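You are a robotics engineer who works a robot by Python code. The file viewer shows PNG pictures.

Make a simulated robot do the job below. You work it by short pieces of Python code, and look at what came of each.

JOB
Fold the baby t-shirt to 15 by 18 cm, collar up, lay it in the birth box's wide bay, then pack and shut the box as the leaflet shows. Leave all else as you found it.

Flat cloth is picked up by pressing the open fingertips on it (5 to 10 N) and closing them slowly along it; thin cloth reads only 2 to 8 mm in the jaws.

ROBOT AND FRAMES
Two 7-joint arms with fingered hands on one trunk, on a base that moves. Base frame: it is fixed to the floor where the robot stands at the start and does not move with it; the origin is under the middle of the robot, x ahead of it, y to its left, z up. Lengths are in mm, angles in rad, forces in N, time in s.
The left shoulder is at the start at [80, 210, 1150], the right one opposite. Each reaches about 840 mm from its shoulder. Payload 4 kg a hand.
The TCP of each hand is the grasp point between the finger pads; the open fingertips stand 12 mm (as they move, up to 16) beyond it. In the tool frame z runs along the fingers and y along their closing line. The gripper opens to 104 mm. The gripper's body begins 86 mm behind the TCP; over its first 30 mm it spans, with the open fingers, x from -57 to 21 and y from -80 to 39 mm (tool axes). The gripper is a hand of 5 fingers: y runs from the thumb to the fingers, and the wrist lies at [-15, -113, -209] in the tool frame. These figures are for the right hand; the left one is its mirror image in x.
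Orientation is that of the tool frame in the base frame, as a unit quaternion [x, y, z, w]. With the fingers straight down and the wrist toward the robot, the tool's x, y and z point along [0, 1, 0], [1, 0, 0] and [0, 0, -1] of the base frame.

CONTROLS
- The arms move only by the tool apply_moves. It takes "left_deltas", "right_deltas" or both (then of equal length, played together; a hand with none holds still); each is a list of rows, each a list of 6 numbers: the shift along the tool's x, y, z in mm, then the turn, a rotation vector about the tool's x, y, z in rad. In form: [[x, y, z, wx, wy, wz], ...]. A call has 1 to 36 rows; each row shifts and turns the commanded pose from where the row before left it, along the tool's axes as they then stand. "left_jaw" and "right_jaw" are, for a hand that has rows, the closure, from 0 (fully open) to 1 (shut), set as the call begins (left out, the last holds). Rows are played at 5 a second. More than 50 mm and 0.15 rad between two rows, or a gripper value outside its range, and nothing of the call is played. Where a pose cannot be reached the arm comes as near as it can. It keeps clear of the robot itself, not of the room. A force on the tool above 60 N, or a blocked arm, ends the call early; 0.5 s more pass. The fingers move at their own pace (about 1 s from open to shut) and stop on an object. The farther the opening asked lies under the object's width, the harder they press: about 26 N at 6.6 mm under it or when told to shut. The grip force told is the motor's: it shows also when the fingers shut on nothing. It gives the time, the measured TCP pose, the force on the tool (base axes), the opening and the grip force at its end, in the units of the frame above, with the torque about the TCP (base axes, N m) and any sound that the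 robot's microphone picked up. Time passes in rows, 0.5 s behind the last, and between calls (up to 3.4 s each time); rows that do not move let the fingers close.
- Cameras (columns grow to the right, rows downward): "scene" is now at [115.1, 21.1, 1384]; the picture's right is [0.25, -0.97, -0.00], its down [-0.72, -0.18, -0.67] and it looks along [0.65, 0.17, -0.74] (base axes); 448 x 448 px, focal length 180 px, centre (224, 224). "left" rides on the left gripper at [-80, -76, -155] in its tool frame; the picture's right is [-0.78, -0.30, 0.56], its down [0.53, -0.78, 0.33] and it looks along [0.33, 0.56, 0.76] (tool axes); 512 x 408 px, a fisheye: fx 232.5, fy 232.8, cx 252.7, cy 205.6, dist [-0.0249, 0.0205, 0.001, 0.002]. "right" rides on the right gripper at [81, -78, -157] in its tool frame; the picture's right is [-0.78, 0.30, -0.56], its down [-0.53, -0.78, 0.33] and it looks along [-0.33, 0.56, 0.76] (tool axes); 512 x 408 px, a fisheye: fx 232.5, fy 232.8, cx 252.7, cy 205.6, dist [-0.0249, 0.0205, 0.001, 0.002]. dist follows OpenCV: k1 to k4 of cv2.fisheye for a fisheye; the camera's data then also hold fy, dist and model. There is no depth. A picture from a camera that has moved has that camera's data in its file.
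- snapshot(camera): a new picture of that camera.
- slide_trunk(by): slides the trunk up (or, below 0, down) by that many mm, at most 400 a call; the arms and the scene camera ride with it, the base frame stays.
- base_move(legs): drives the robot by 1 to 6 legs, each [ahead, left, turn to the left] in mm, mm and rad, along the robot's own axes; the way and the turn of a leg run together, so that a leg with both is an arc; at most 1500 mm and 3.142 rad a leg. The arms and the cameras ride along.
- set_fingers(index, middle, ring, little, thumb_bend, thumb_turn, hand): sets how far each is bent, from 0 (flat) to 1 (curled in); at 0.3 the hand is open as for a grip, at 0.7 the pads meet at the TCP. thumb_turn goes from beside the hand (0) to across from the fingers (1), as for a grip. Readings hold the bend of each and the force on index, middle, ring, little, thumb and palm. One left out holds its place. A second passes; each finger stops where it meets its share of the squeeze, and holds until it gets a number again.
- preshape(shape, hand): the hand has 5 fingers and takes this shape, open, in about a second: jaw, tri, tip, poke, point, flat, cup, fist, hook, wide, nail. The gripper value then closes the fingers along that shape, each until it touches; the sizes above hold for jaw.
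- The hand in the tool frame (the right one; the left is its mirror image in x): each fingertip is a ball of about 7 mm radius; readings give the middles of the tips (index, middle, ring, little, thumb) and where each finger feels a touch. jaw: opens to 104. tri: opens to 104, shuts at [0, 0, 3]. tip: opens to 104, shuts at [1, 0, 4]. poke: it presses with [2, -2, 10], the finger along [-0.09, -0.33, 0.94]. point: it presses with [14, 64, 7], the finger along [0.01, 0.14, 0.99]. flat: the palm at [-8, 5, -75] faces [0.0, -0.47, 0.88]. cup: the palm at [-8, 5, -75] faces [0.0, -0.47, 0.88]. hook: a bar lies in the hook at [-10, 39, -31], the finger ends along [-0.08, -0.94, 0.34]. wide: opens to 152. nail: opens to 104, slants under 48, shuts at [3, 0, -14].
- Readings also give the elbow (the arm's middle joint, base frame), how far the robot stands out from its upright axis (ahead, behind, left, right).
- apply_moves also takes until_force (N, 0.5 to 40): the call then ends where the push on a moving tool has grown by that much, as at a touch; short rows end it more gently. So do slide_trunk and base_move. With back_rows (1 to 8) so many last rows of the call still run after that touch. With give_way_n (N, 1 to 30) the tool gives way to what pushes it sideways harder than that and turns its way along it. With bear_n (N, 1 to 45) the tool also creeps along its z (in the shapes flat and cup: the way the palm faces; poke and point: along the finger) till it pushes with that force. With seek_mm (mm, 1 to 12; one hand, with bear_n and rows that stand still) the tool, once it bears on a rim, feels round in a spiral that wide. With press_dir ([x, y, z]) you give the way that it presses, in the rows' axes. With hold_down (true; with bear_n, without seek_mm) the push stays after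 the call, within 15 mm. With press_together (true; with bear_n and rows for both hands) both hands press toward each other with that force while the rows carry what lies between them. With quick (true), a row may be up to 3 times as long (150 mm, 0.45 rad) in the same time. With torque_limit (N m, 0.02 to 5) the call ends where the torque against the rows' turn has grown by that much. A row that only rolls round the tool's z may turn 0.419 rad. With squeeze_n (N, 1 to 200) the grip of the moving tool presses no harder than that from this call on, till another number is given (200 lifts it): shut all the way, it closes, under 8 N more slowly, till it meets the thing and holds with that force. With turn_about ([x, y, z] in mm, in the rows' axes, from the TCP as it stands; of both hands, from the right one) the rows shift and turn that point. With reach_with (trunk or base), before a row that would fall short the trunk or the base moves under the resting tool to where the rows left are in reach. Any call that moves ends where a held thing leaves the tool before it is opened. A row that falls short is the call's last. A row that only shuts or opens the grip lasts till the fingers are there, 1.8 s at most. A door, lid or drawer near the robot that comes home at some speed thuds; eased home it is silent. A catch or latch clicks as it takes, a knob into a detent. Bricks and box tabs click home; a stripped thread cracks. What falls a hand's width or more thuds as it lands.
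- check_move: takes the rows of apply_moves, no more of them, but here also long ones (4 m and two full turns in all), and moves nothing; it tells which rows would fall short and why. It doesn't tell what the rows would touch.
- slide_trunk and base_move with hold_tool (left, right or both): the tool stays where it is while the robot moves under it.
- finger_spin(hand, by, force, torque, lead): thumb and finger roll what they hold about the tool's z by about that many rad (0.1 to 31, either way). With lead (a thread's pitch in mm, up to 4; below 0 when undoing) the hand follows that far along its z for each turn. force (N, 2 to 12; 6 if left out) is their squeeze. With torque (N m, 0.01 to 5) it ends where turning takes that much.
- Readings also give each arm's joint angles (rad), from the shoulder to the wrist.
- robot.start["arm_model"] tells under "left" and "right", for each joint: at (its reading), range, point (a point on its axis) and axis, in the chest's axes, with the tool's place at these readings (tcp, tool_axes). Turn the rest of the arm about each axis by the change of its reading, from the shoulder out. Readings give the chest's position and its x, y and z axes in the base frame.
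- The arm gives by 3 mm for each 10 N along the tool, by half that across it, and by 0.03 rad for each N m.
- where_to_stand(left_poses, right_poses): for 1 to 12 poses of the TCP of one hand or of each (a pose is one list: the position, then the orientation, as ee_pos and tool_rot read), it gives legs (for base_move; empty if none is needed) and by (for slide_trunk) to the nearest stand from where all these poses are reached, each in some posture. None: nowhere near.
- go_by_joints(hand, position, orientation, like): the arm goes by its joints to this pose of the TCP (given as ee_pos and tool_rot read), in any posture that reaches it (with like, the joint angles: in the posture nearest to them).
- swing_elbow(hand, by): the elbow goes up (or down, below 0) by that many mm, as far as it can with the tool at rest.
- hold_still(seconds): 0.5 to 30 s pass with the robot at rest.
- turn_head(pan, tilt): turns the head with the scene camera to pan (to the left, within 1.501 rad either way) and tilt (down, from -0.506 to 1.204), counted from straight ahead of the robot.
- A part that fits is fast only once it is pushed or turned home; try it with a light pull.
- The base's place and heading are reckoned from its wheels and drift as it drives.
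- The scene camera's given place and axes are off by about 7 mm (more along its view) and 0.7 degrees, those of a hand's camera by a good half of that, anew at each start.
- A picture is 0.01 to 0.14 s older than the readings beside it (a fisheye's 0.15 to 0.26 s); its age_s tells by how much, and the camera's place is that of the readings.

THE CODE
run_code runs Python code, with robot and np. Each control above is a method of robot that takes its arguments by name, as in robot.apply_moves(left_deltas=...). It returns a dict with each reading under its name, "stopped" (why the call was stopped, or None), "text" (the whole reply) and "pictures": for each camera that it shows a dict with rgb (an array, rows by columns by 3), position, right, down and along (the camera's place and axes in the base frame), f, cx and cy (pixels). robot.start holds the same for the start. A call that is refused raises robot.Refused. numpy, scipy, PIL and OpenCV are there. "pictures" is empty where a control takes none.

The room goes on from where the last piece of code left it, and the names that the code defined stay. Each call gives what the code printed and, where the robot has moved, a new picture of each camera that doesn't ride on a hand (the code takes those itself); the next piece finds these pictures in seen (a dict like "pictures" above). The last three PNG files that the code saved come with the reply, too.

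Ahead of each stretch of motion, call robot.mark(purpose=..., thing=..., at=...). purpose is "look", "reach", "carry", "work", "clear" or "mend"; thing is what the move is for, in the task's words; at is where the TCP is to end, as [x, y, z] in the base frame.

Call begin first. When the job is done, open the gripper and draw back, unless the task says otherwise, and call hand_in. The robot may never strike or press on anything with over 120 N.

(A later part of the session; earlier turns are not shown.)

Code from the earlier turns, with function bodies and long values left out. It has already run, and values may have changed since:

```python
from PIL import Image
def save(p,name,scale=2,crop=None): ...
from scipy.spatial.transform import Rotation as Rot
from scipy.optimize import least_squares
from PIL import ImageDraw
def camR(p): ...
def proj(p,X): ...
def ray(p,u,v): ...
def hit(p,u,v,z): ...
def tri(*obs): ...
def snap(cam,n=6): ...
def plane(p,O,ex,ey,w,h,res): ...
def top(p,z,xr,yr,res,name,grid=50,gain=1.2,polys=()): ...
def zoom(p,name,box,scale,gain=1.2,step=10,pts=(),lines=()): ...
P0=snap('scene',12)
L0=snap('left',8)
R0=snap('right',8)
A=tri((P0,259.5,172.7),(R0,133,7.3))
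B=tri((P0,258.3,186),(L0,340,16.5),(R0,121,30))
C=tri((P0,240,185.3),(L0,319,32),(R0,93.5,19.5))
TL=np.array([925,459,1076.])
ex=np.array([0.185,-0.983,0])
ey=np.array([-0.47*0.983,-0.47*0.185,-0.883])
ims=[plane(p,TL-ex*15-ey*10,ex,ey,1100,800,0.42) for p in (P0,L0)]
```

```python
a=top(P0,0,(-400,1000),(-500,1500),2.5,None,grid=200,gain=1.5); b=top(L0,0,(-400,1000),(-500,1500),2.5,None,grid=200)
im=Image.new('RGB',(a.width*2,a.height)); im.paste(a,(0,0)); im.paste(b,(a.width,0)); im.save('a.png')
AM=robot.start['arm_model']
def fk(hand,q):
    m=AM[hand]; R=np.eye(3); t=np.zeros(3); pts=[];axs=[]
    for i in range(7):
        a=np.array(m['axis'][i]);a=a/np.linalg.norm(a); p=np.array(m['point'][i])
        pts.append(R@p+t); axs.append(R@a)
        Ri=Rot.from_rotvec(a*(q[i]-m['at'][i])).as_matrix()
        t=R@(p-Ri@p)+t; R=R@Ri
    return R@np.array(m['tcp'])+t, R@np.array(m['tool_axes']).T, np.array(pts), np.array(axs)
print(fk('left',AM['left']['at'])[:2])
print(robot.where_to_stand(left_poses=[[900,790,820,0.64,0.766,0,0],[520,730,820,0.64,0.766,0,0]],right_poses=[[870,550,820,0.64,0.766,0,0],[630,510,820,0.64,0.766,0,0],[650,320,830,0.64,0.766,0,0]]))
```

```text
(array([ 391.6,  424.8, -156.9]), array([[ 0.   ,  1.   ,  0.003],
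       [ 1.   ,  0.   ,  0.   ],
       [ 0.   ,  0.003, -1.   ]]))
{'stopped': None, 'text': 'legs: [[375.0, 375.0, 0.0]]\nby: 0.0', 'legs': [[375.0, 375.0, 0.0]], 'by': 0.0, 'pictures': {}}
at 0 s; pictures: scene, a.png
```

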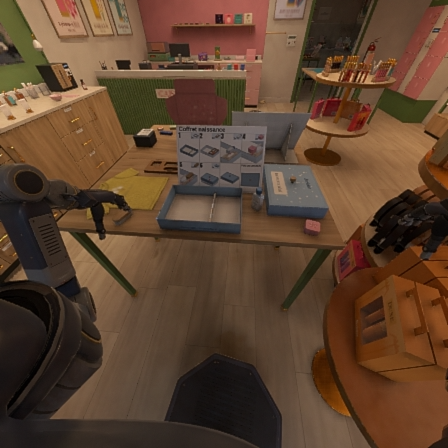

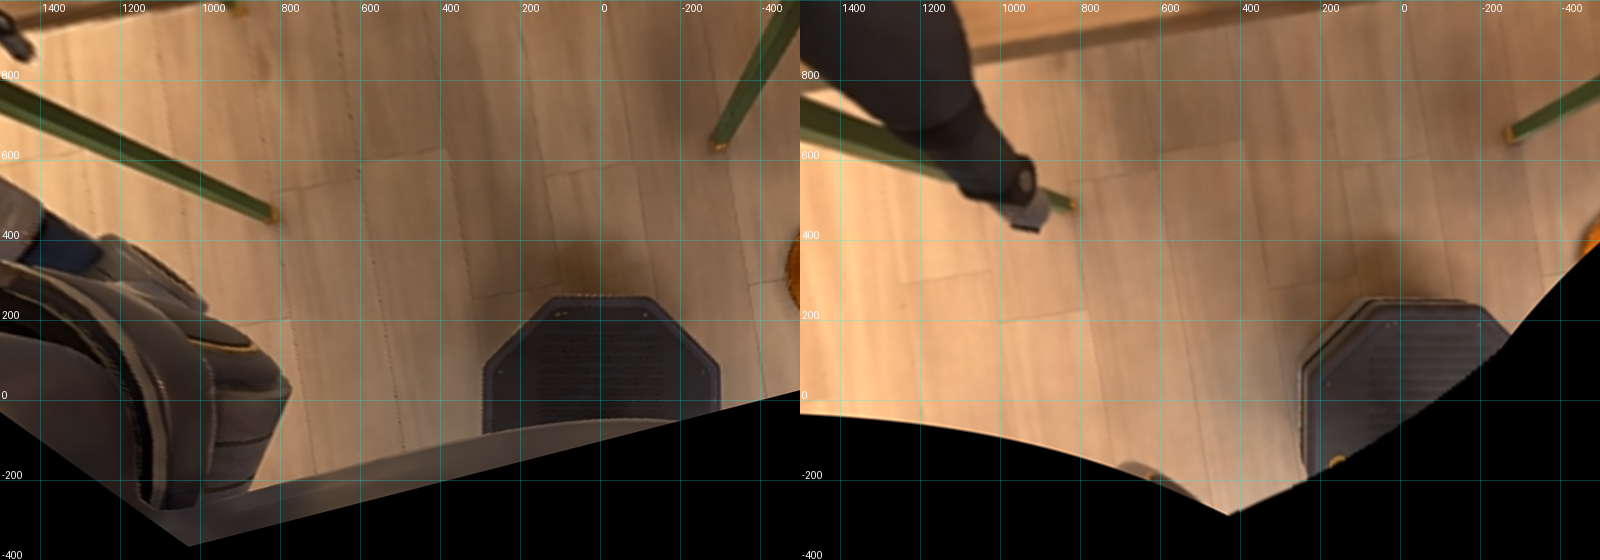

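```python
TH=0.175
U=np.array([np.cos(TH),np.sin(TH),0]);V=np.array([-np.sin(TH),np.cos(TH),0]);Z=np.array([0,0,1.])
def W(u,v,z): return u*U+v*V+z*Z
def T(X): X=np.asarray(X,float); return np.stack([X@U,X@V,X[...,2]],-1)
R0d=np.array([[0,1,0],[1,0,0],[0,0,-1.]])
def ori(yaw=0,pitch=0,roll=0):
    # yaw deg (table frame, CCW); pitch>0: fingers point forward (tool y) ; roll>0: fingers point to tool +x (left)
    return Rot.from_euler('z',TH+np.radians(yaw)).as_matrix()@Rot.from_euler('y',-np.radians(pitch)).as_matrix()@Rot.from_euler('x',np.radians(roll)).as_matrix()@R0d
def ik(hand,p,R,stand,q0=None):
    (su,sv,sh,sz)=stand; Rb=Rot.from_euler('z',TH+np.radians(sh)).as_matrix(); c=W(su,sv,sz)
    pl=Rb.T@(p-c); Rl=Rb.T@R; m=AM[hand]; lo,hi=np.array(m['range']).T
    mid=(lo+hi)/2;half=(hi-lo)/2
    def f(q):
        a,b,_,_=fk(hand,q); return np.r_[(a-pl),200*Rot.from_matrix(b@Rl.T).as_rotvec(),1.5*((q-mid)/half)**5]
    q=np.clip(m['at'] if q0 is None else q0,lo+.02,hi-.02)
    r=least_squares(f,q,bounds=(lo,hi),max_nfev=40)
    return r.x,np.linalg.norm(r.fun[:6]),np.min(np.minimum(r.x-lo,hi-r.x)),c+Rb@fk(hand,r.x)[2][3]
tests=[('left',(640,620,827),(-15,0,0)),('left',(1030,620,827),(-15,0,0)),('left',(780,620,827),(-15,0,0)),('left',(842,700,827),(-15,0,0)),('right',(720,410,827),(15,0,0)),('right',(965,410,827),(15,0,0)),('right',(700,170,827),(0,0,0)),('right',(1060,400,827),(30,0,0))]
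for su in (250,320):
  for sz in (1100,1170,1250):
    print(su,sz,[ (round(r[1]),round(r[2],2),int(r[3][2])) for r in [ik(h,W(*p),ori(*o),(su,470,0,sz)) for h,p,o in tests]])
```

```text
250 1100 [(0, np.float64(0.3), 812), (1, np.float64(0.0), 1047), (0, np.float64(0.54), 876), (0, np.float64(0.71), 916), (0, np.float64(0.47), 900), (0, np.float64(0.7), 995), (0, np.float64(0.41), 837), (35, np.float64(0.0), 1038)]
250 1170 [(0, np.float64(0.4), 874), (9, np.float64(0.0), 1091), (0, np.float64(0.72), 917), (0, np.float64(0.83), 945), (0, np.float64(0.6), 898), (0, np.float64(0.59), 1032), (0, np.float64(0.56), 873), (45, np.float64(0.0), 1083)]
250 1250 [(0, np.float64(0.59), 970), (28, np.float64(0.0), 1135), (0, np.float64(0.9), 962), (0, np.float64(0.96), 985), (0, np.float64(0.85), 955), (0, np.float64(0.33), 1093), (0, np.float64(0.81), 949), (64, np.float64(0.0), 1123)]
320 1100 [(0, np.float64(0.07), 805), (0, np.float64(0.81), 987), (0, np.float64(0.44), 854), (0, np.float64(0.55), 872), (0, np.float64(0.3), 853), (0, np.float64(0.8), 958), (0, np.float64(0.26), 805), (0, np.float64(0.37), 1013)]
320 1170 [(0, np.float64(0.21), 914), (0, np.float64(0.71), 1020), (0, np.float64(0.63), 907), (0, np.float64(0.69), 905), (0, np.float64(0.51), 870), (0, np.float64(0.94), 994), (0, np.float64(0.43), 871), (0, np.float64(0.2), 1063)]
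320 1250 [(0, np.float64(0.43), 1010), (0, np.float64(0.49), 1079), (0, np.float64(0.8), 949), (0, np.float64(0.86), 959), (0, np.float64(0.69), 957), (0, np.float64(0.88), 1034), (0, np.float64(0.62), 960), (12, np.float64(0.0), 1122)]
at 0 s; pictures: none, as the robot has not moved
```

```python
print('upper tier',tri((P0,420,166),(R0,358,150)))
ST=dict(robot.start)
def show(r,hands=('left','right')):
    global ST
    ST.update({k:v for k,v in r.items() if k not in('pictures',)})
    print('t',r.get('clock'),'stopped:',r['stopped'], 'base',r.get('robot x, y, heading'),'chest z',r['chest position'][2])
    for h in hands:
        print(' ',h,'uvz',T(r[h+'_ee_pos']).round(1),'F',r[h+'_contact_force'],'gap',r[h+'_finger_gap'],'grip',r[h+'_grasp_force'],'ff',r[h+'_finger forces'],'elb',T(r[h+'_elbow']).round())
    for l in r['text'].split('\n'):
        if not any(l.startswith(k) for k in('left_','right_','clock','trunk travel','robot x','stands out','chest ','head pan')): print('  #',l)
    return r
def leg_to(u,v,hd=0):
    x,y,h=ST['robot x, y, heading']; d=(W(u,v,0)-[x,y,0])[:2]; th=TH+np.radians(hd)-h
    d=np.array([[np.cos(h),np.sin(h)],[-np.sin(h),np.cos(h)]])@d
    if abs(th)>1e-4:
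        S=np.array([[np.sin(th),-(1-np.cos(th))],[1-np.cos(th),np.sin(th)]])/th; d=np.linalg.solve(S,d)
    return [float(d[0]),float(d[1]),float(th)]
print(leg_to(310,480))
robot.mark(purpose='reach',thing='baby t-shirt',at=W(310+395,480+424,1041).tolist())
r=show(robot.slide_trunk(by=50))
r=show(robot.base_move(legs=[leg_to(310,480)]))
P1=snap('scene',10);L1=snap('left');R1=snap('right')
zoom(L1,'l.png',(0,0,512,408),2.4,step=0,gain=1);zoom(R1,'r.png',(0,0,512,408),2.4,step=0)
top(P1,815,(400,1150),(200,1000),0.65,'a.png',gain=1.4)
```

```text
upper tier (array([ 1593.857, -1041.667,   690.285]), [3.8, 3.4])
[266.92650721295985, 508.6750924012497, 0.177]
t 1.2 stopped: None base [-0.0, -2.5, -0.002] chest z 1198.7
  left uvz [ 464.   350.3 1040.3] F [0.3, -0.3, -0.8] gap 103.6 grip 0.1 ff [0.0, 0.0, 0.0, 0.1, 0.0, 0.0] elb [224. 369. 982.]
  right uvz [ 446.5 -473.9 1063.4] F [0.5, 0.7, -0.3] gap 103.2 grip 0.0 ff [0.0, 0.1, 0.0, 0.0, 0.1, 0.0] elb [ 153. -444. 1030.]
t 4.9 stopped: None base [219.5, 517.3, 0.189] chest z 1199.5
  left uvz [ 695.6  906.5 1039.3] F [0.3, 0.2, 0.2] gap 103.6 grip 0.1 ff [0.1, 0.1, 0.1, 0.1, 0.0, 0.0] elb [455. 877. 979.]
  right uvz [ 835.5   94.5 1063.7] F [0.5, 0.0, -0.2] gap 103.2 grip 0.0 ff [0.0, 0.1, 0.0, 0.0, 0.0, 0.0] elb [ 543.   65. 1034.]
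at 5 s; pictures: scene, l.png, r.png, a.png
```

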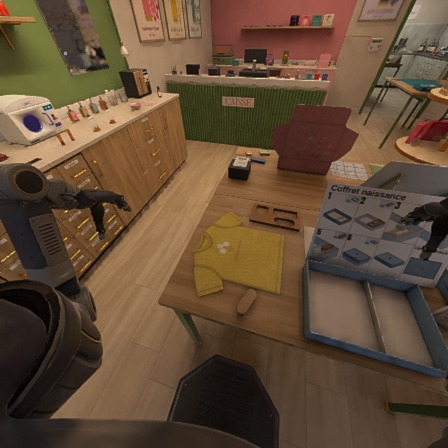

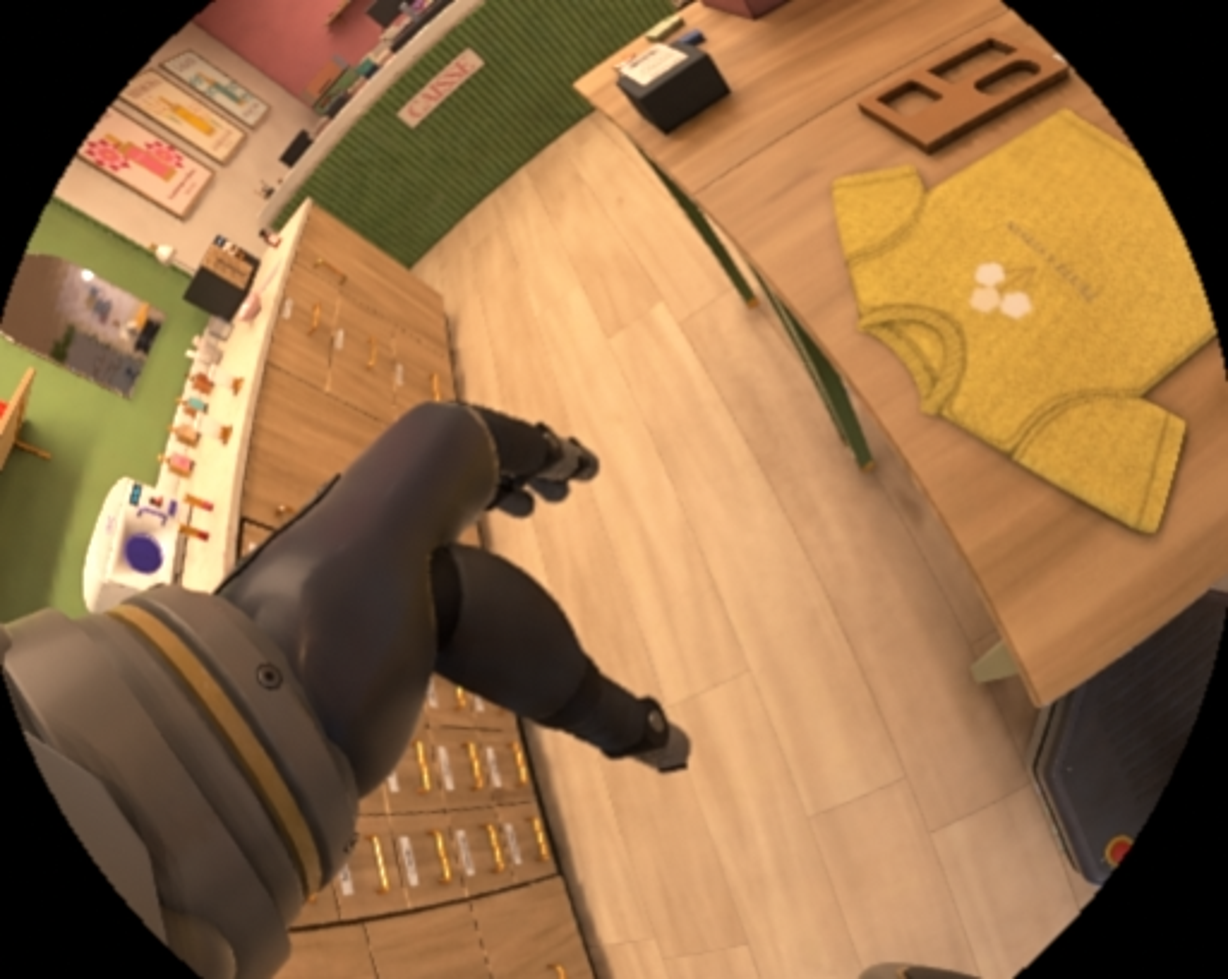

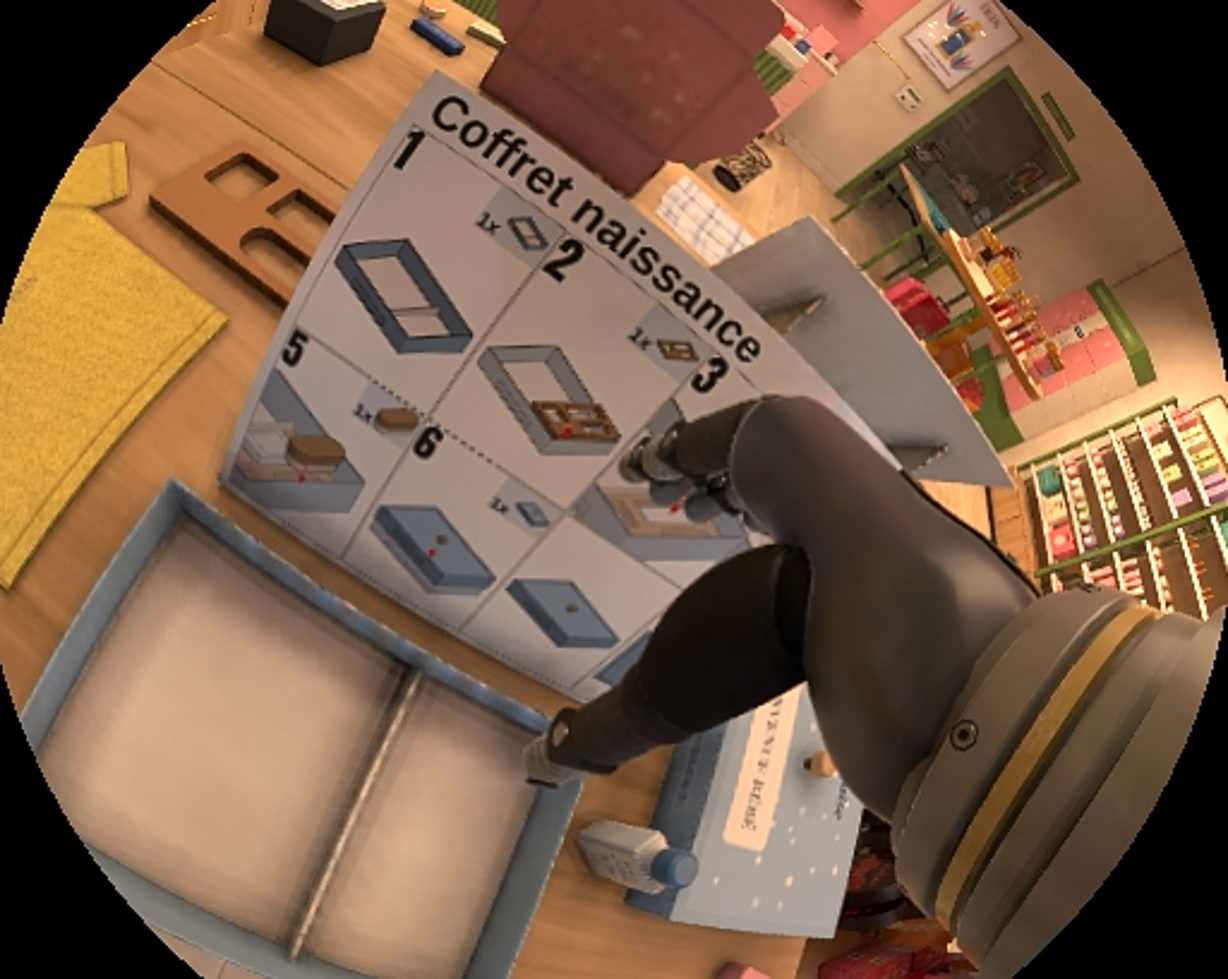

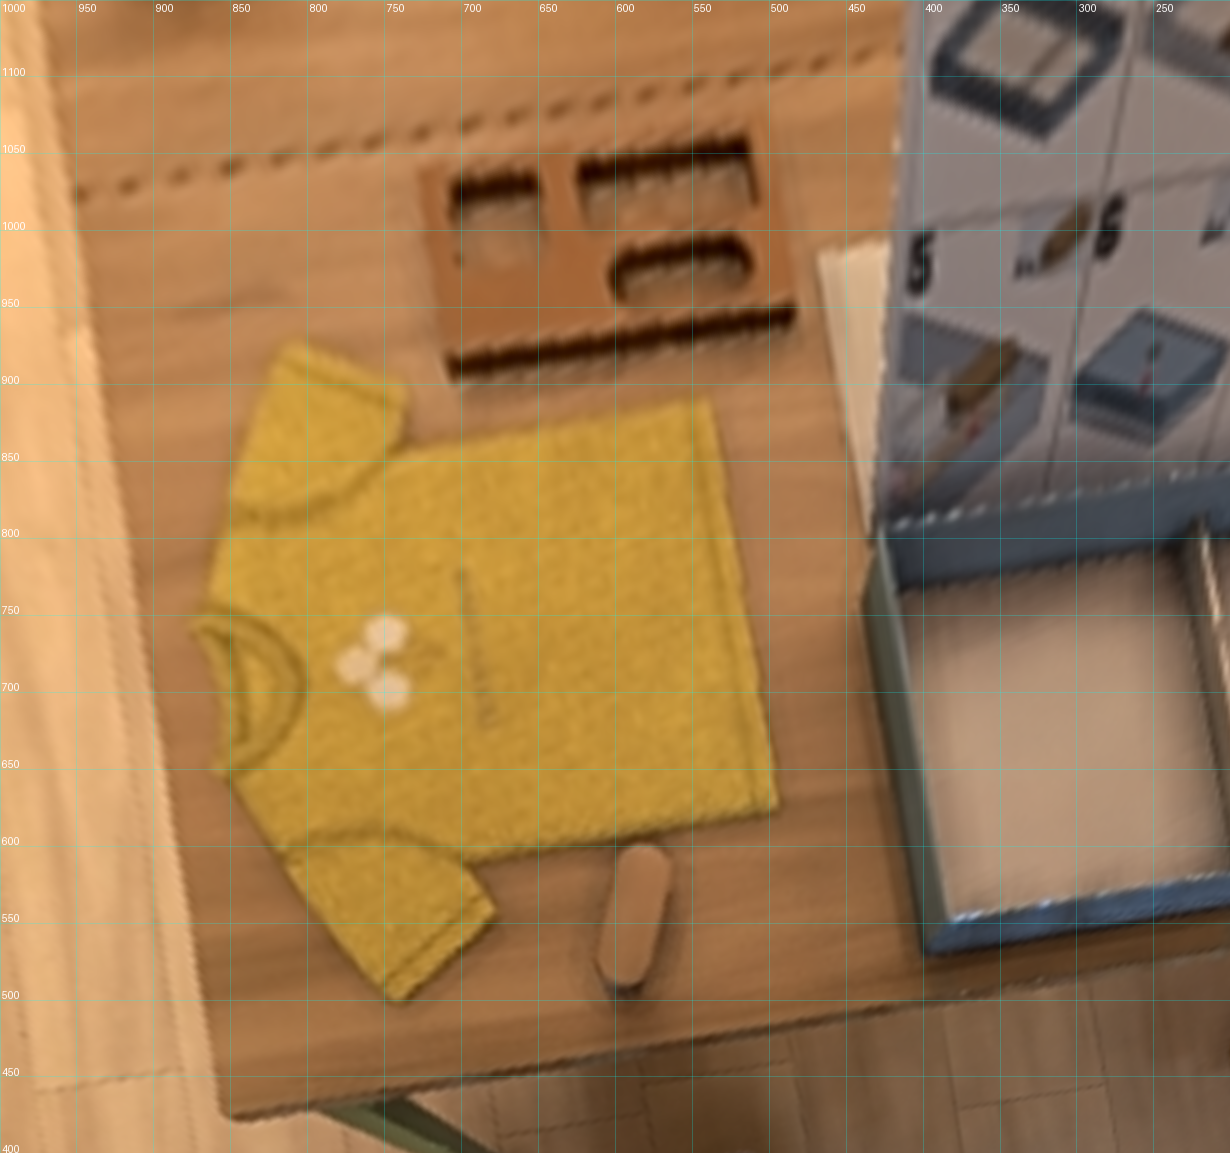

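```python
def topT(p,z,ur,vr,res,name=None,grid=50,gain=1.2,polys=(),pts=()):
    w=int((vr[1]-vr[0])/res);h=int((ur[1]-ur[0])/res)
    im=Image.fromarray(np.clip(plane(p,W(ur[1],vr[1],z),-V,-U,w,h,res)*gain,0,255).astype(np.uint8))
    d=ImageDraw.Draw(im,'RGBA')
    if grid:
        for x in range(int(np.ceil(ur[0]/grid))*grid,int(ur[1])+1,grid):
            r=(ur[1]-x)/res; d.line([(0,r),(w,r)],fill=(0,255,255,60)); d.text((2,r-11),str(x),fill=(255,255,255,255))
        for y in range(int(np.ceil(vr[0]/grid))*grid,int(vr[1])+1,grid):
            c=(vr[1]-y)/res; d.line([(c,0),(c,h)],fill=(0,255,255,60)); d.text((c+2,2),str(y),fill=(255,255,255,255))
    for pl in polys:
        d.line([((vr[1]-q[1])/res,(ur[1]-q[0])/res) for q in pl],fill=(255,0,0,200))
    for q in pts:
        c,r=(vr[1]-q[1])/res,(ur[1]-q[0])/res; d.ellipse([c-3,r-3,c+3,r+3],outline=(255,0,0,255))
    if name: im.save(name)
    return im
def cat(ims,name,vert=False):
    if vert:
        im=Image.new('RGB',(max(i.width for i in ims),sum(i.height for i in ims)));y=0
        for i in ims: im.paste(i,(0,y)); y+=i.height
    else:
        im=Image.new('RGB',(sum(i.width for i in ims),max(i.height for i in ims)));x=0
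        for i in ims: im.paste(i,(x,0)); x+=i.width
    im.save(name)
cat([topT(p,815,(540,1180),(280,800),0.9,gain=g) for p,g in((P1,1.4),(L1,1),(R1,1.1))],'a.png')
TL=np.array([925,459,1076.]);
Image.fromarray(np.clip(plane(R1,TL-ex*25-ey*10,ex,ey,1400,1100,0.3)*1.3,0,255).astype(np.uint8)).save('b.png')
Image.fromarray(np.clip(plane(P1,TL-ex*25-ey*10,ex,ey,1400,1000,0.33)*1.7,0,255).astype(np.uint8)).save('c.png')
```

```text
at 5 s; pictures: a.png, b.png, c.png
```

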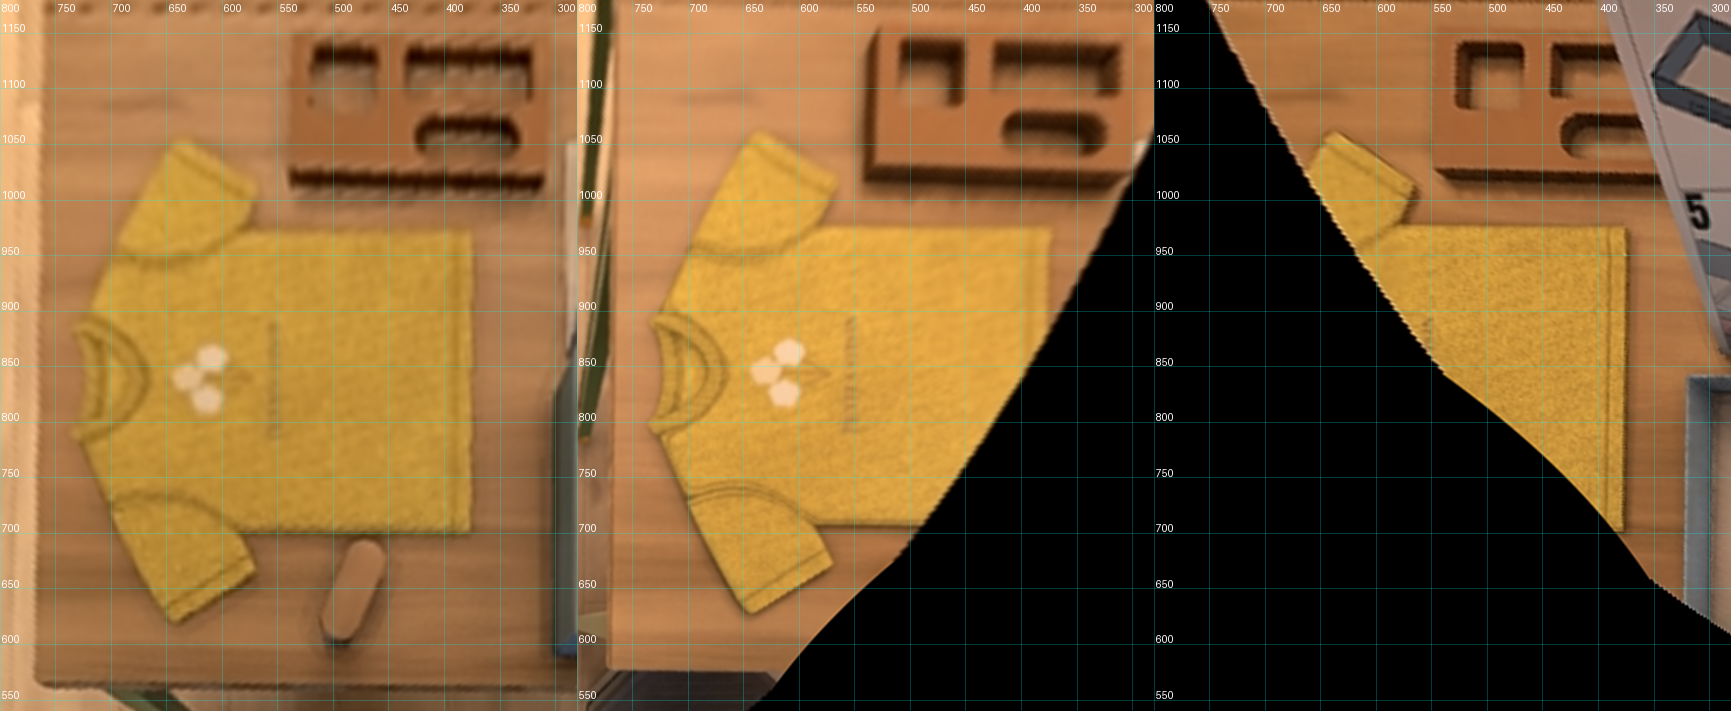

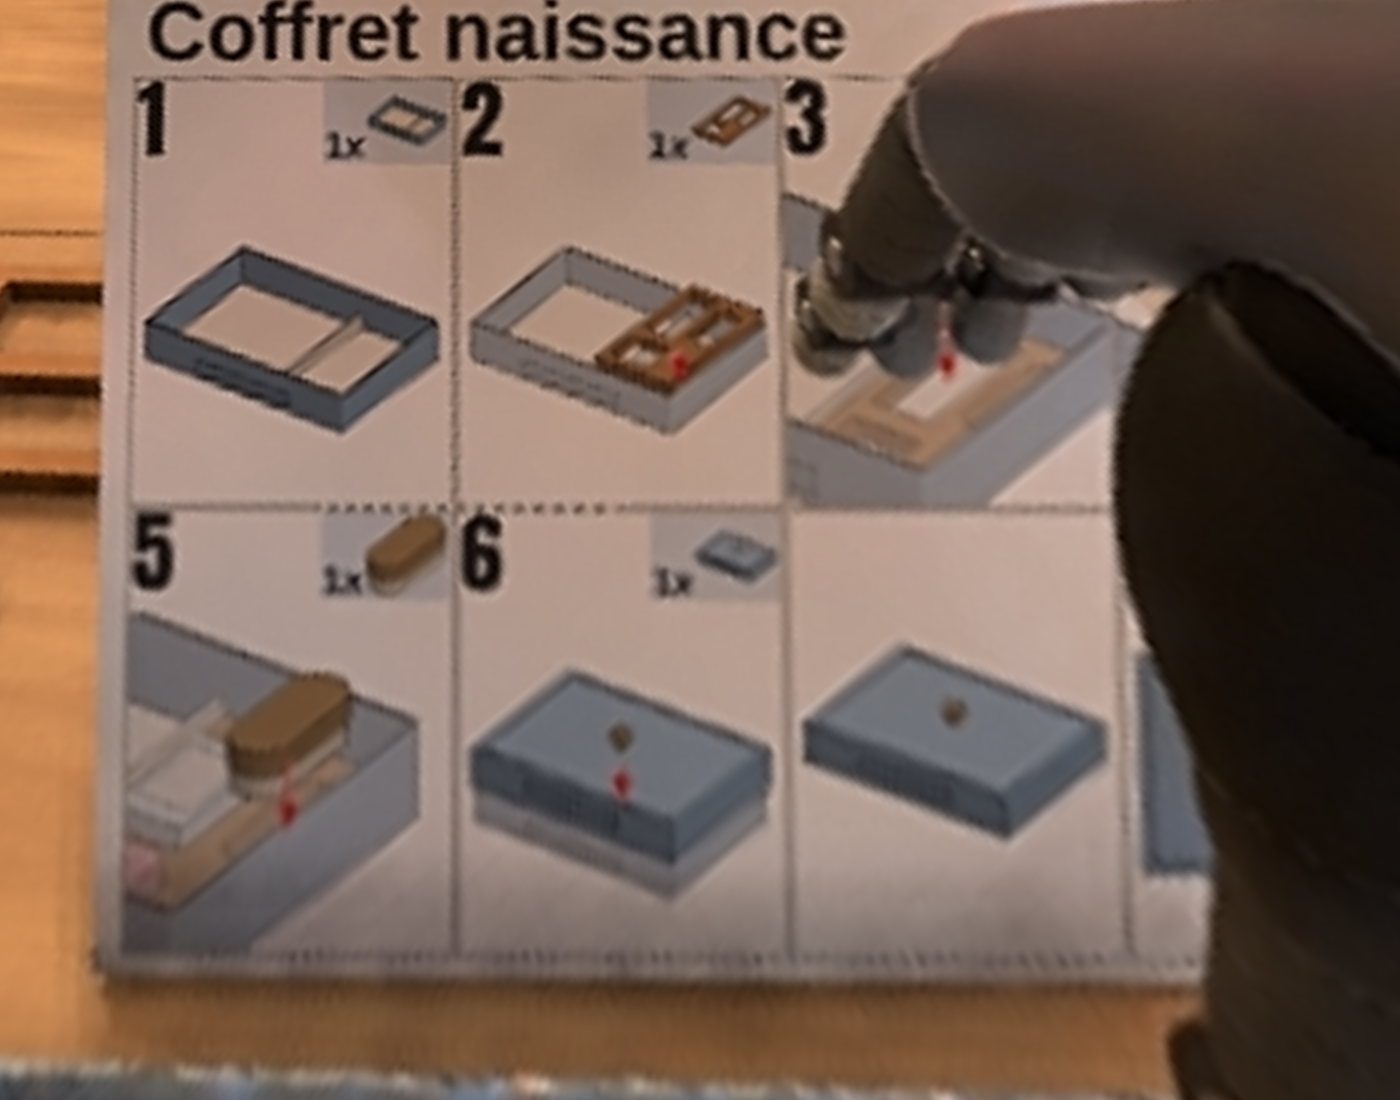

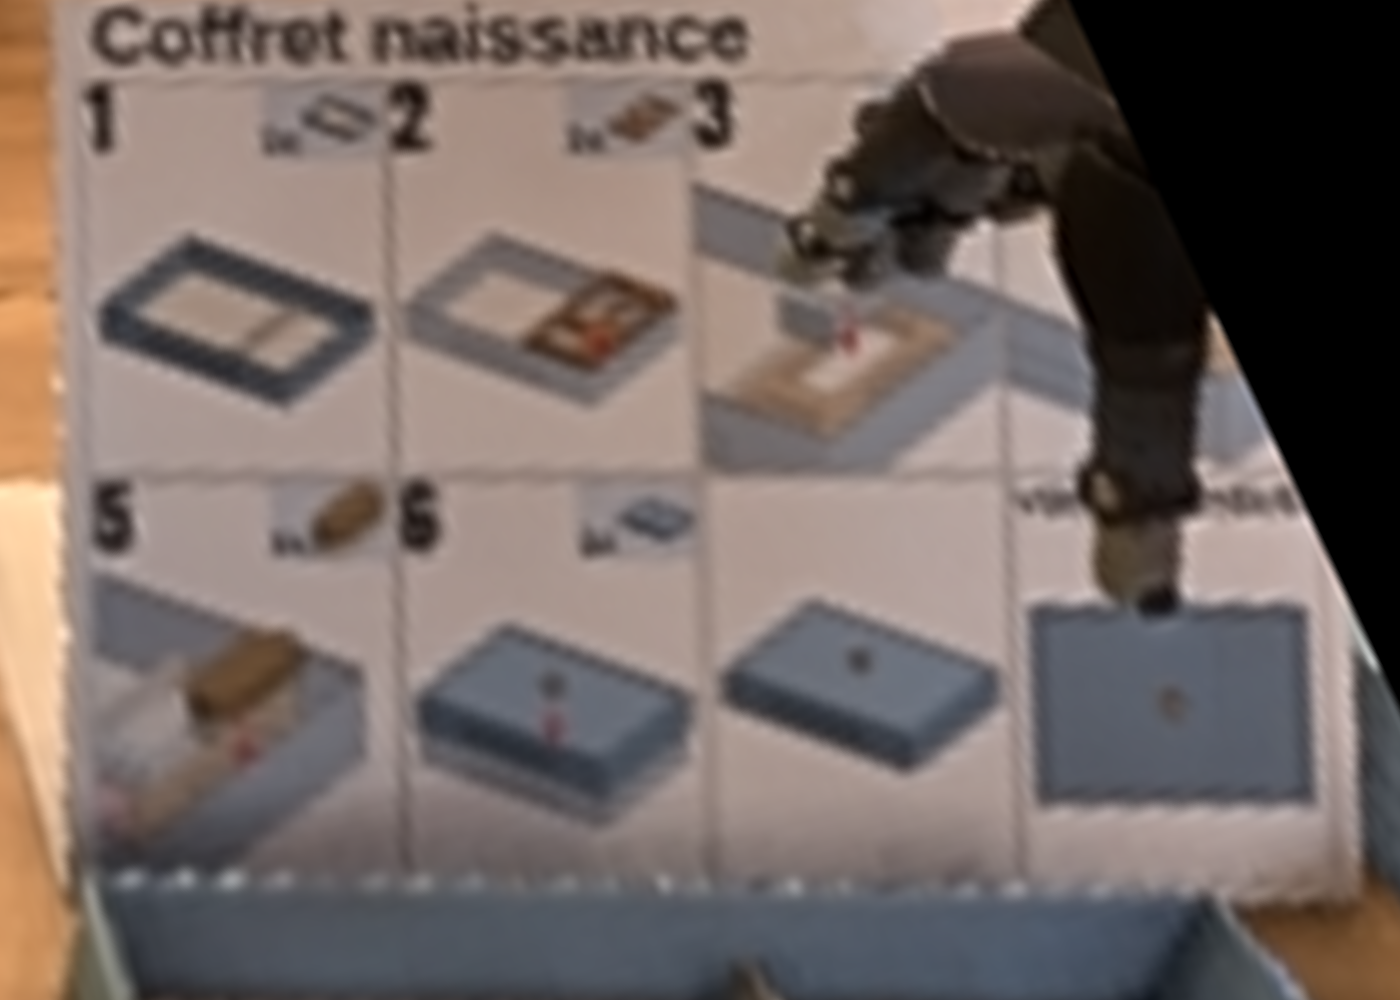

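```python
from scipy.interpolate import CubicSpline, PchipInterpolator
from scipy.spatial.transform import Slerp
def cur(h): return np.array(ST[h+'_ee_pos'],float),Rot.from_quat(ST[h+'_tool_rot']).as_matrix()
def ypr(R):
    e=Rot.from_matrix(R@R0d.T).as_euler('ZYX'); return np.array([(np.degrees(e[0]-TH)+180)%360-180,-np.degrees(e[1]),np.degrees(e[2])])
def cur6(h):
    p,R=cur(h); return np.r_[T(p),ypr(R)]
def plan(wps,speed=40,rot=0.11,n=None,ease=True):
    """wps: {hand:[[u,v,z,yaw,pitch,roll],...]} same count for both hands; flowing path from the present pose"""
    A={h:np.array([cur6(h)]+[list(w) for w in ws],float) for h,ws in wps.items()}
    seg=np.max([np.maximum(np.linalg.norm(np.diff(a[:,:3],axis=0),axis=1)/speed,np.radians(np.linalg.norm(np.diff(a[:,3:],axis=0),axis=1))/rot) for a in A.values()],0)+1e-3
    s=np.r_[0,np.cumsum(seg)]
    if n is None: n=int(np.ceil(s[-1]+(1.5 if ease else 0)))
    while True:
        w=np.ones(n)
        if ease and n>=4: w[0]=.45;w[-1]=.35;w[-2]=.75
        t=np.cumsum(w)/w.sum()*s[-1]; out={};poses={};ok=True
        for h,a in A.items():
            q=PchipInterpolator(s,a)(t); p,R=cur(h); rows=[]
            for k in q:
                p2=W(*k[:3]);R2=ori(*k[3:]); rows.append(np.r_[R.T@(p2-p),Rot.from_matrix(R.T@R2).as_rotvec()]); p,R=p2,R2
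            rows=np.array(rows); out[h+'_deltas']=rows.tolist(); poses[h]=q
            if np.linalg.norm(rows[:,:3],axis=1).max()>49.5 or np.linalg.norm(rows[:,3:],axis=1).max()>0.148: ok=False
        if ok: return out,poses
        n+=1
def chk(wps,**k):
    rows,poses=plan(wps,**k); r=robot.check_move(**rows); print(len(list(rows.values())[0]),'rows:',r['text']); return rows
def go(wps,purpose,thing,speed=40,rot=0.11,n=None,ease=True,pre=0,post=0,**kw):
    rows,poses=plan(wps,speed,rot,n,ease)
    rows={k:[[0]*6]*pre+v+[[0]*6]*post for k,v in rows.items()}
    h=list(wps)[0]; robot.mark(purpose=purpose,thing=thing,at=W(*wps[h][-1][:3]).round(1).tolist())
    r=show(robot.apply_moves(**rows,**kw),hands=list(wps))
    for h in wps: print('   ',h,'ypr',cur6(h)[3:].round(1),'q',np.round(ST[h+'_joint angles'],2))
    return r
def still(hands,n=1,**kw):
    return show(robot.apply_moves(**{h+'_deltas':[[0]*6]*n for h in hands},**kw),hands=hands)
def jaw(mm): return float(np.clip(1-mm/104,0,1))
print(cur6('left'),cur6('right'))
wp={'left':[[800,760,1000,0,0,0],[900,688,910,0,0,0],[915,680,855,0,0,0]],'right':[[830,300,1030,0,0,0],[895,398,930,0,0,0],[915,403,855,0,0,0]]}
chk(wp)
wp2={h:w+[[915,w[-1][1],828,0,0,0],[930,w[-1][1],1000,0,25,0],[1040,w[-1][1],1125,0,50,0],[735,w[-1][1],840,0,25,0]] for h,w in wp.items()}
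chk(wp2,n=36,speed=50) if False else None
def chk_long(wps):
    rows={}
    for h,ws in wps.items():
        p,R=cur(h); rr=[]
        for k in ws:
            p2=W(*k[:3]);R2=ori(*k[3:]); rr.append(np.r_[R.T@(p2-p),Rot.from_matrix(R.T@R2).as_rotvec()].tolist()); p,R=p2,R2
        rows[h+'_deltas']=rr
    print(robot.check_move(**rows)['text'])
chk_long(wp2)
```

```text
[ 695.56   906.543 1039.3      1.008   -0.161    0.016] [ 835.51    94.474 1063.7      1.008   -0.323    0.031]
13 rows: every row is in reach
left fingertips at the last pose, as now bent (base frame): [[839.0, 831.0, 855.0], [837.0, 848.0, 854.0], [835.0, 865.0, 858.0], [830.0, 879.0, 877.0], [723.0, 817.0, 856.0]]
right fingertips at the last pose, as now bent (base frame): [[886.0, 572.0, 853.0], [890.0, 555.0, 852.0], [893.0, 538.0, 856.0], [894.0, 523.0, 875.0], [772.0, 545.0, 854.0]]
every row is in reach
left fingertips at the last pose, as now bent (base frame): [[658.0, 799.0, 864.0], [656.0, 816.0, 864.0], [653.0, 833.0, 868.0], [639.0, 846.0, 884.0], [552.0, 787.0, 816.0]]
right fingertips at the last pose, as now bent (base frame): [[705.0, 539.0, 862.0], [709.0, 523.0, 862.0], [710.0, 506.0, 865.0], [703.0, 489.0, 882.0], [601.0, 515.0, 813.0]]
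at 5 s; pictures: scene
```

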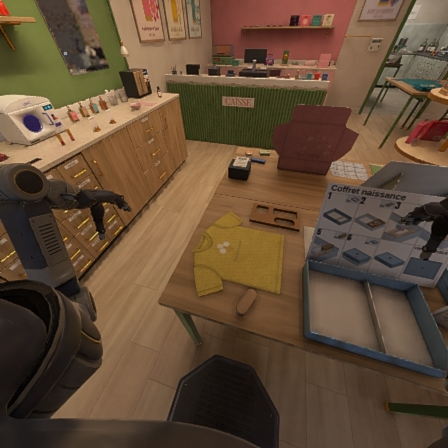

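```python
r=go(wp,'reach','baby t-shirt',left_jaw=jaw(54),right_jaw=jaw(54))
print(ST['left_fingertips'],ST['right_fingertips'])
P2=snap('scene',8);L2=snap('left',4);R2=snap('right',4)
cat([zoom(L2,None,(0,0,512,408),1.7,step=0,gain=1),zoom(R2,None,(0,0,512,408),1.7,step=0)],'l.png')
cat([topT(p,815,(540,1180),(280,800),0.9,gain=g) for p,g in((P2,1.4),(L2,1),(R2,1.1))],'a.png')
Image.fromarray(np.clip(plane(P2,TL-ex*25-ey*10,ex,ey,1400,1000,0.33)*1.7,0,255).astype(np.uint8)).save('c.png')
```

```text
t 8.7 stopped: None base [219.5, 517.3, 0.189] chest z 1199.4
  left uvz [910.2 680.2 857.9] F [-2.2, 1.4, 0.2] gap 53.3 grip 0.1 ff [0.0, 0.0, 0.0, 0.1, 0.0, 0.0] elb [531. 813. 972.]
  right uvz [913.9 404.2 853.7] F [-0.1, 1.2, 0.3] gap 53.5 grip 0.1 ff [0.0, 0.0, 0.0, 0.1, 0.1, 0.0] elb [579. 201. 975.]
  # left joints allow a turn about the tool's z of: [1.745, -2.094]
  # right joints allow a turn about the tool's z of: [1.745, -1.92]
    left ypr [ 0.   0.2 -0.3] q [ 0.6   0.76 -0.97  1.41  0.39 -1.23  0.39]
    right ypr [-0.   0.1  0.1] q [ 0.26  0.76 -0.91  1.34  0.2  -1.3   0.68]
[[-6.4, 33.5, 4.4], [11.2, 33.7, 4.0], [26.8, 35.1, -0.4], [43.0, 36.8, -12.2], [0.1, -35.2, 2.9]] [[6.3, 33.5, 4.4], [-11.1, 34.1, 4.6], [-27.0, 34.6, -0.2], [-43.0, 37.8, -11.8], [0.2, -35.1, 2.8]]
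at 9 s; pictures: scene, l.png, a.png, c.png
```

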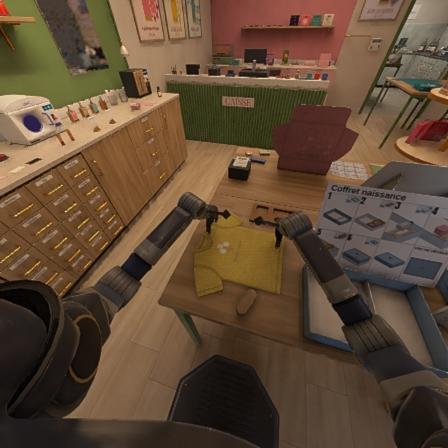

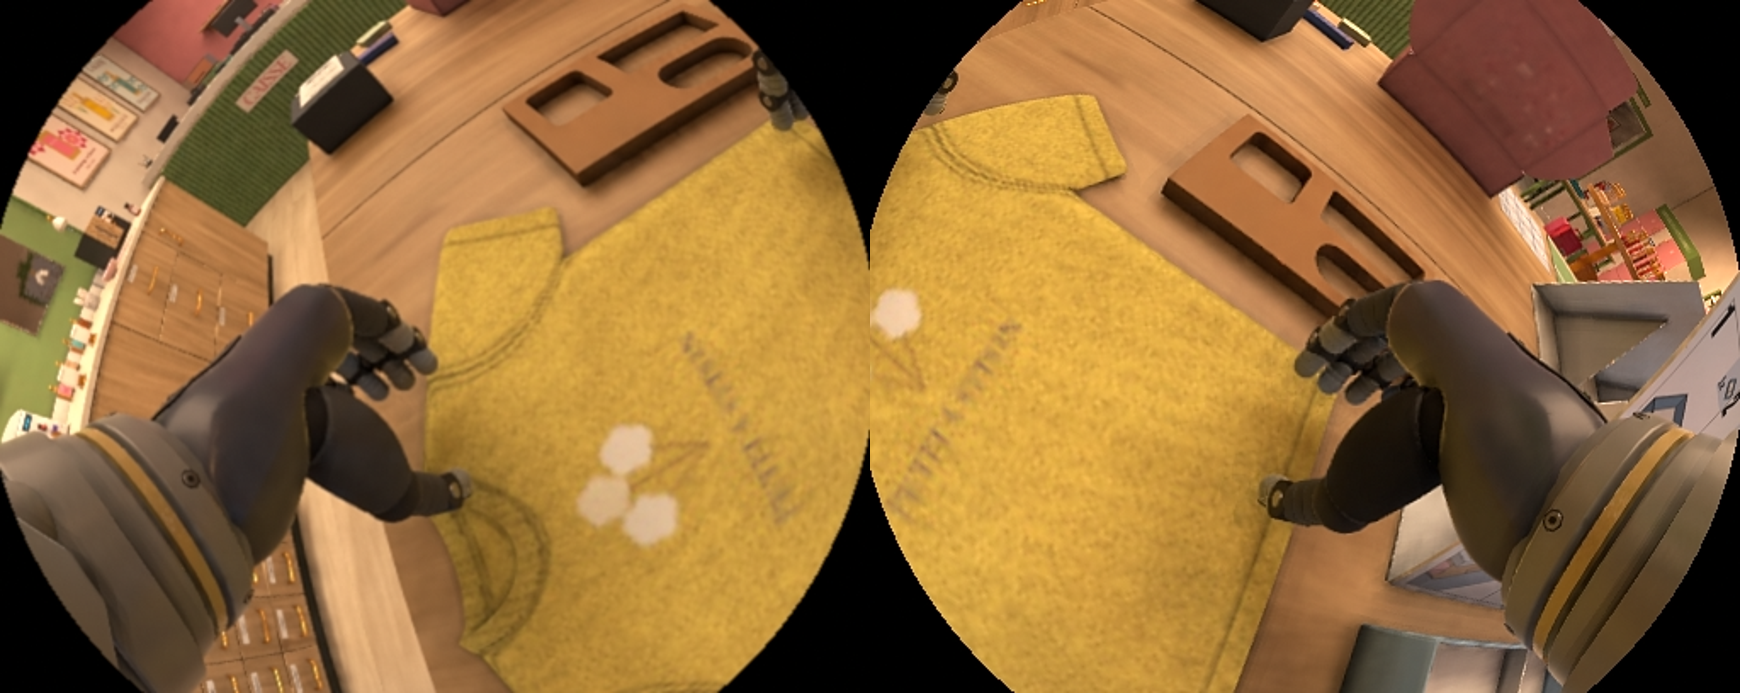

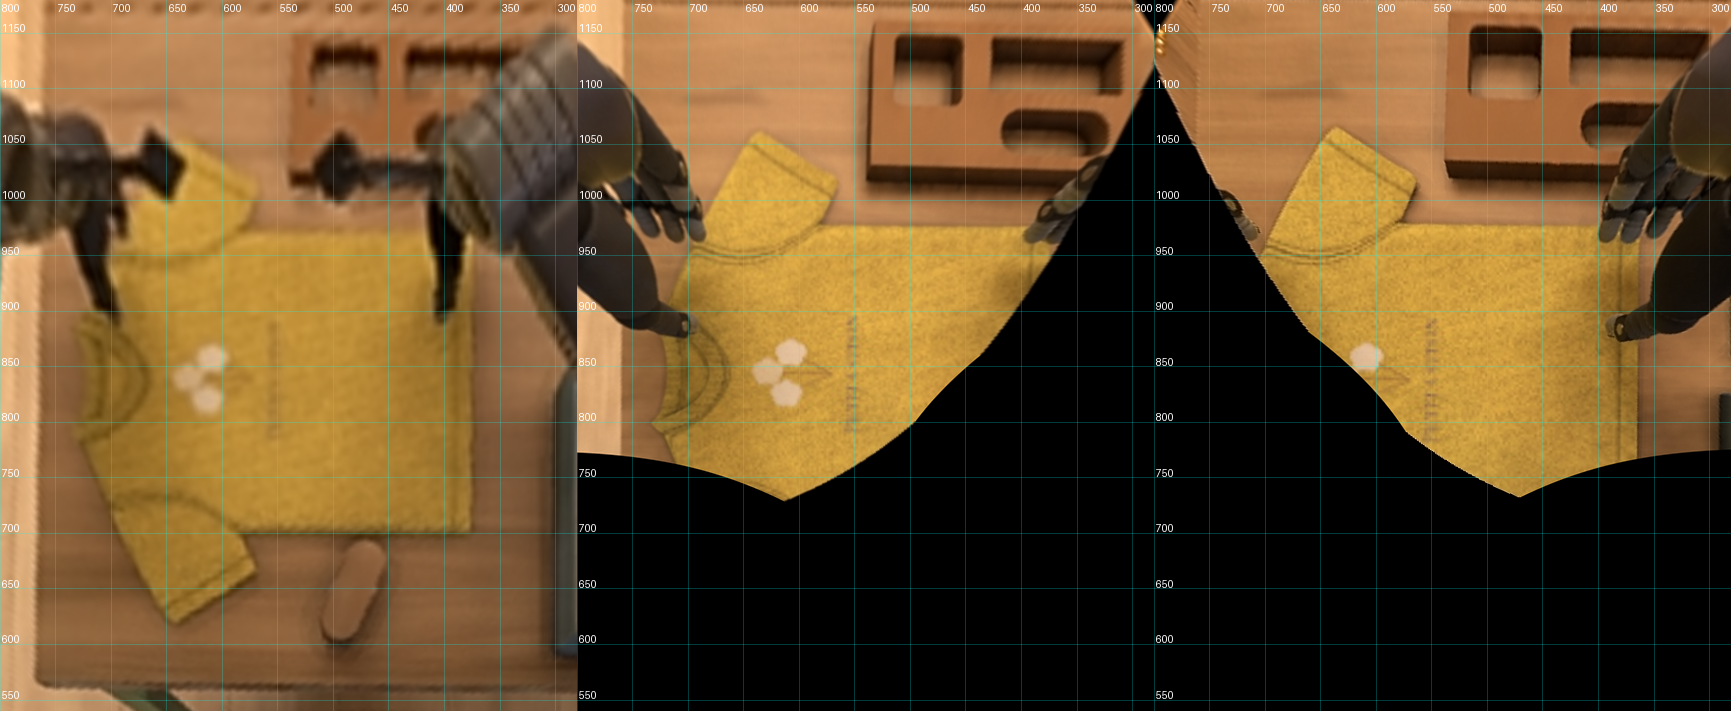

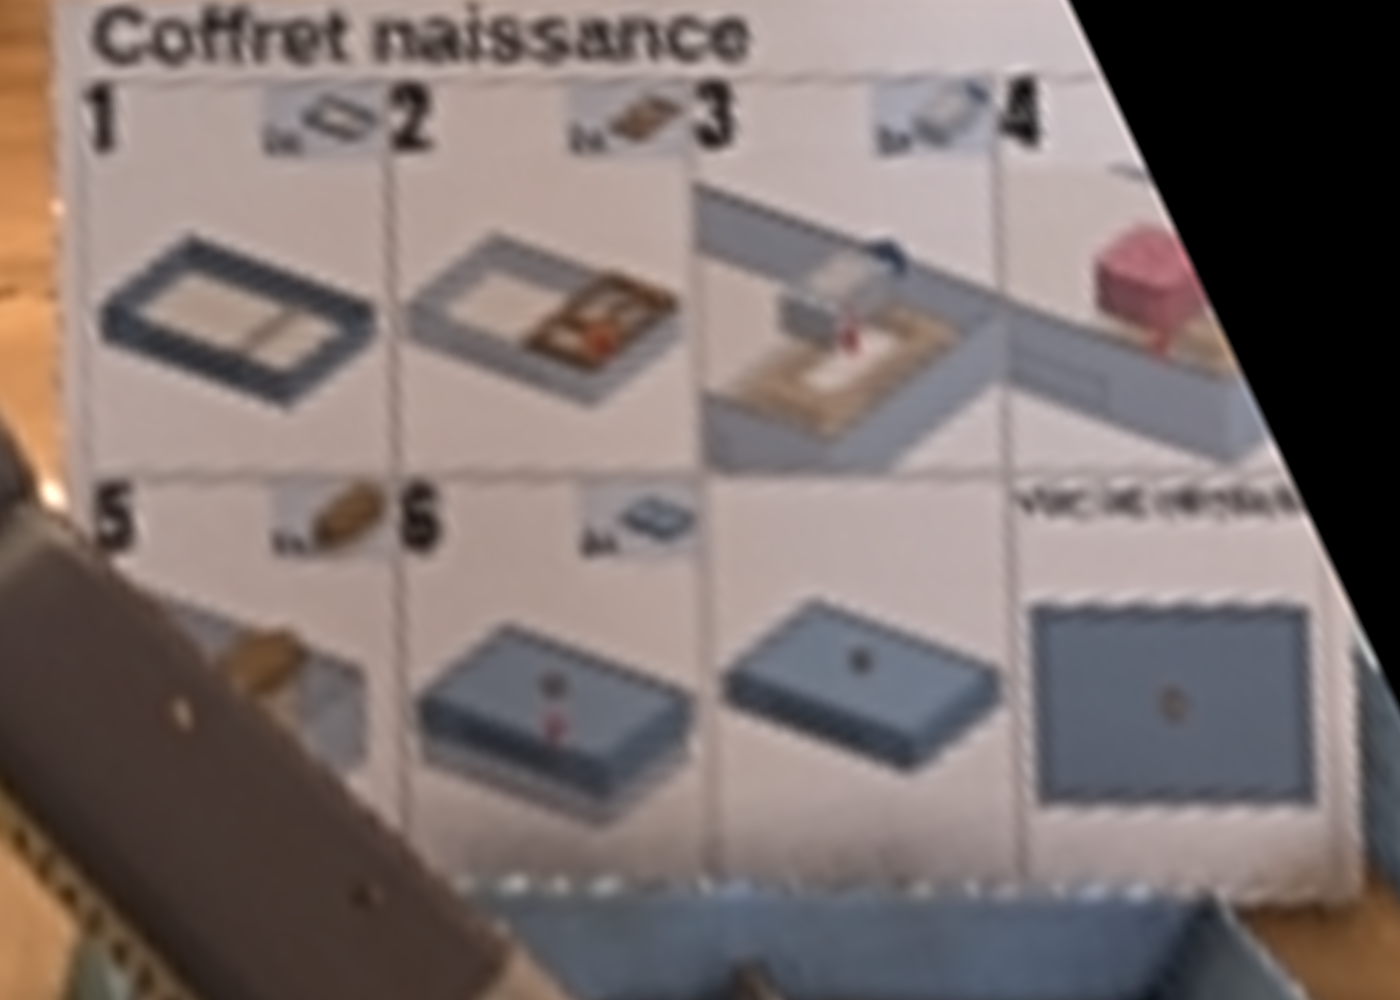

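```python
r=go({'left':[[915,680,833,0,1.2,0]],'right':[[916,402,833,0,1.2,0]]},'reach','baby t-shirt',speed=15,n=2)
robot.mark(purpose='work',thing='baby t-shirt',at=W(915,680,827).tolist())
r=still(['left','right'],3,bear_n=7)
print(ST['left_fingertips'],ST['right_fingertips'])
```

```text
t 9.6 stopped: None base [219.5, 517.3, 0.189] chest z 1199.5
  left uvz [916.6 680.1 834. ] F [-0.6, -0.2, 0.1] gap 53.3 grip 0.1 ff [0.0, 0.1, 0.0, 0.1, 0.0, 0.1] elb [527. 808. 969.]
  right uvz [918.3 399.8 833.5] F [0.4, 0.1, 1.3] gap 53.5 grip 0.0 ff [0.0, 0.0, 0.0, 0.0, 0.0, 0.0] elb [571. 202. 971.]
  # left joints allow a turn about the tool's z of: [1.745, -1.92]
  # right joints allow a turn about the tool's z of: [1.571, -1.92]
    left ypr [-0.1  1.1  0.2] q [ 0.59  0.72 -0.98  1.35  0.35 -1.15  0.39]
    right ypr [-0.   1.3 -0.1] q [ 0.27  0.73 -0.92  1.3   0.16 -1.23  0.68]
t 10.7 stopped: None base [219.5, 517.3, 0.189] chest z 1200.7
  left uvz [917.1 680.1 834.3] F [-0.3, 0.2, 9.3] gap 54.7 grip 0.1 ff [0.0, 0.0, 0.0, 0.1, 0.0, 0.0] elb [531. 808. 969.]
  right uvz [918.2 400.7 832.4] F [0.3, 0.3, 8.8] gap 54.2 grip 0.1 ff [0.1, 0.1, 0.1, 0.1, 0.0, 0.0] elb [571. 205. 972.]
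  # left joints allow a turn about the tool's z of: [1.745, -1.92]
  # right joints allow a turn about the tool's z of: [1.571, -1.92]
[[-6.4, 33.5, 4.4], [11.2, 33.7, 4.0], [26.8, 35.1, -0.4], [43.0, 36.8, -12.2], [1.4, -35.7, 3.3]] [[6.3, 33.5, 4.4], [-11.1, 34.1, 4.6], [-27.0, 34.6, -0.2], [-43.0, 37.8, -11.8], [0.2, -35.1, 2.8]]
at 11 s; pictures: scene
```

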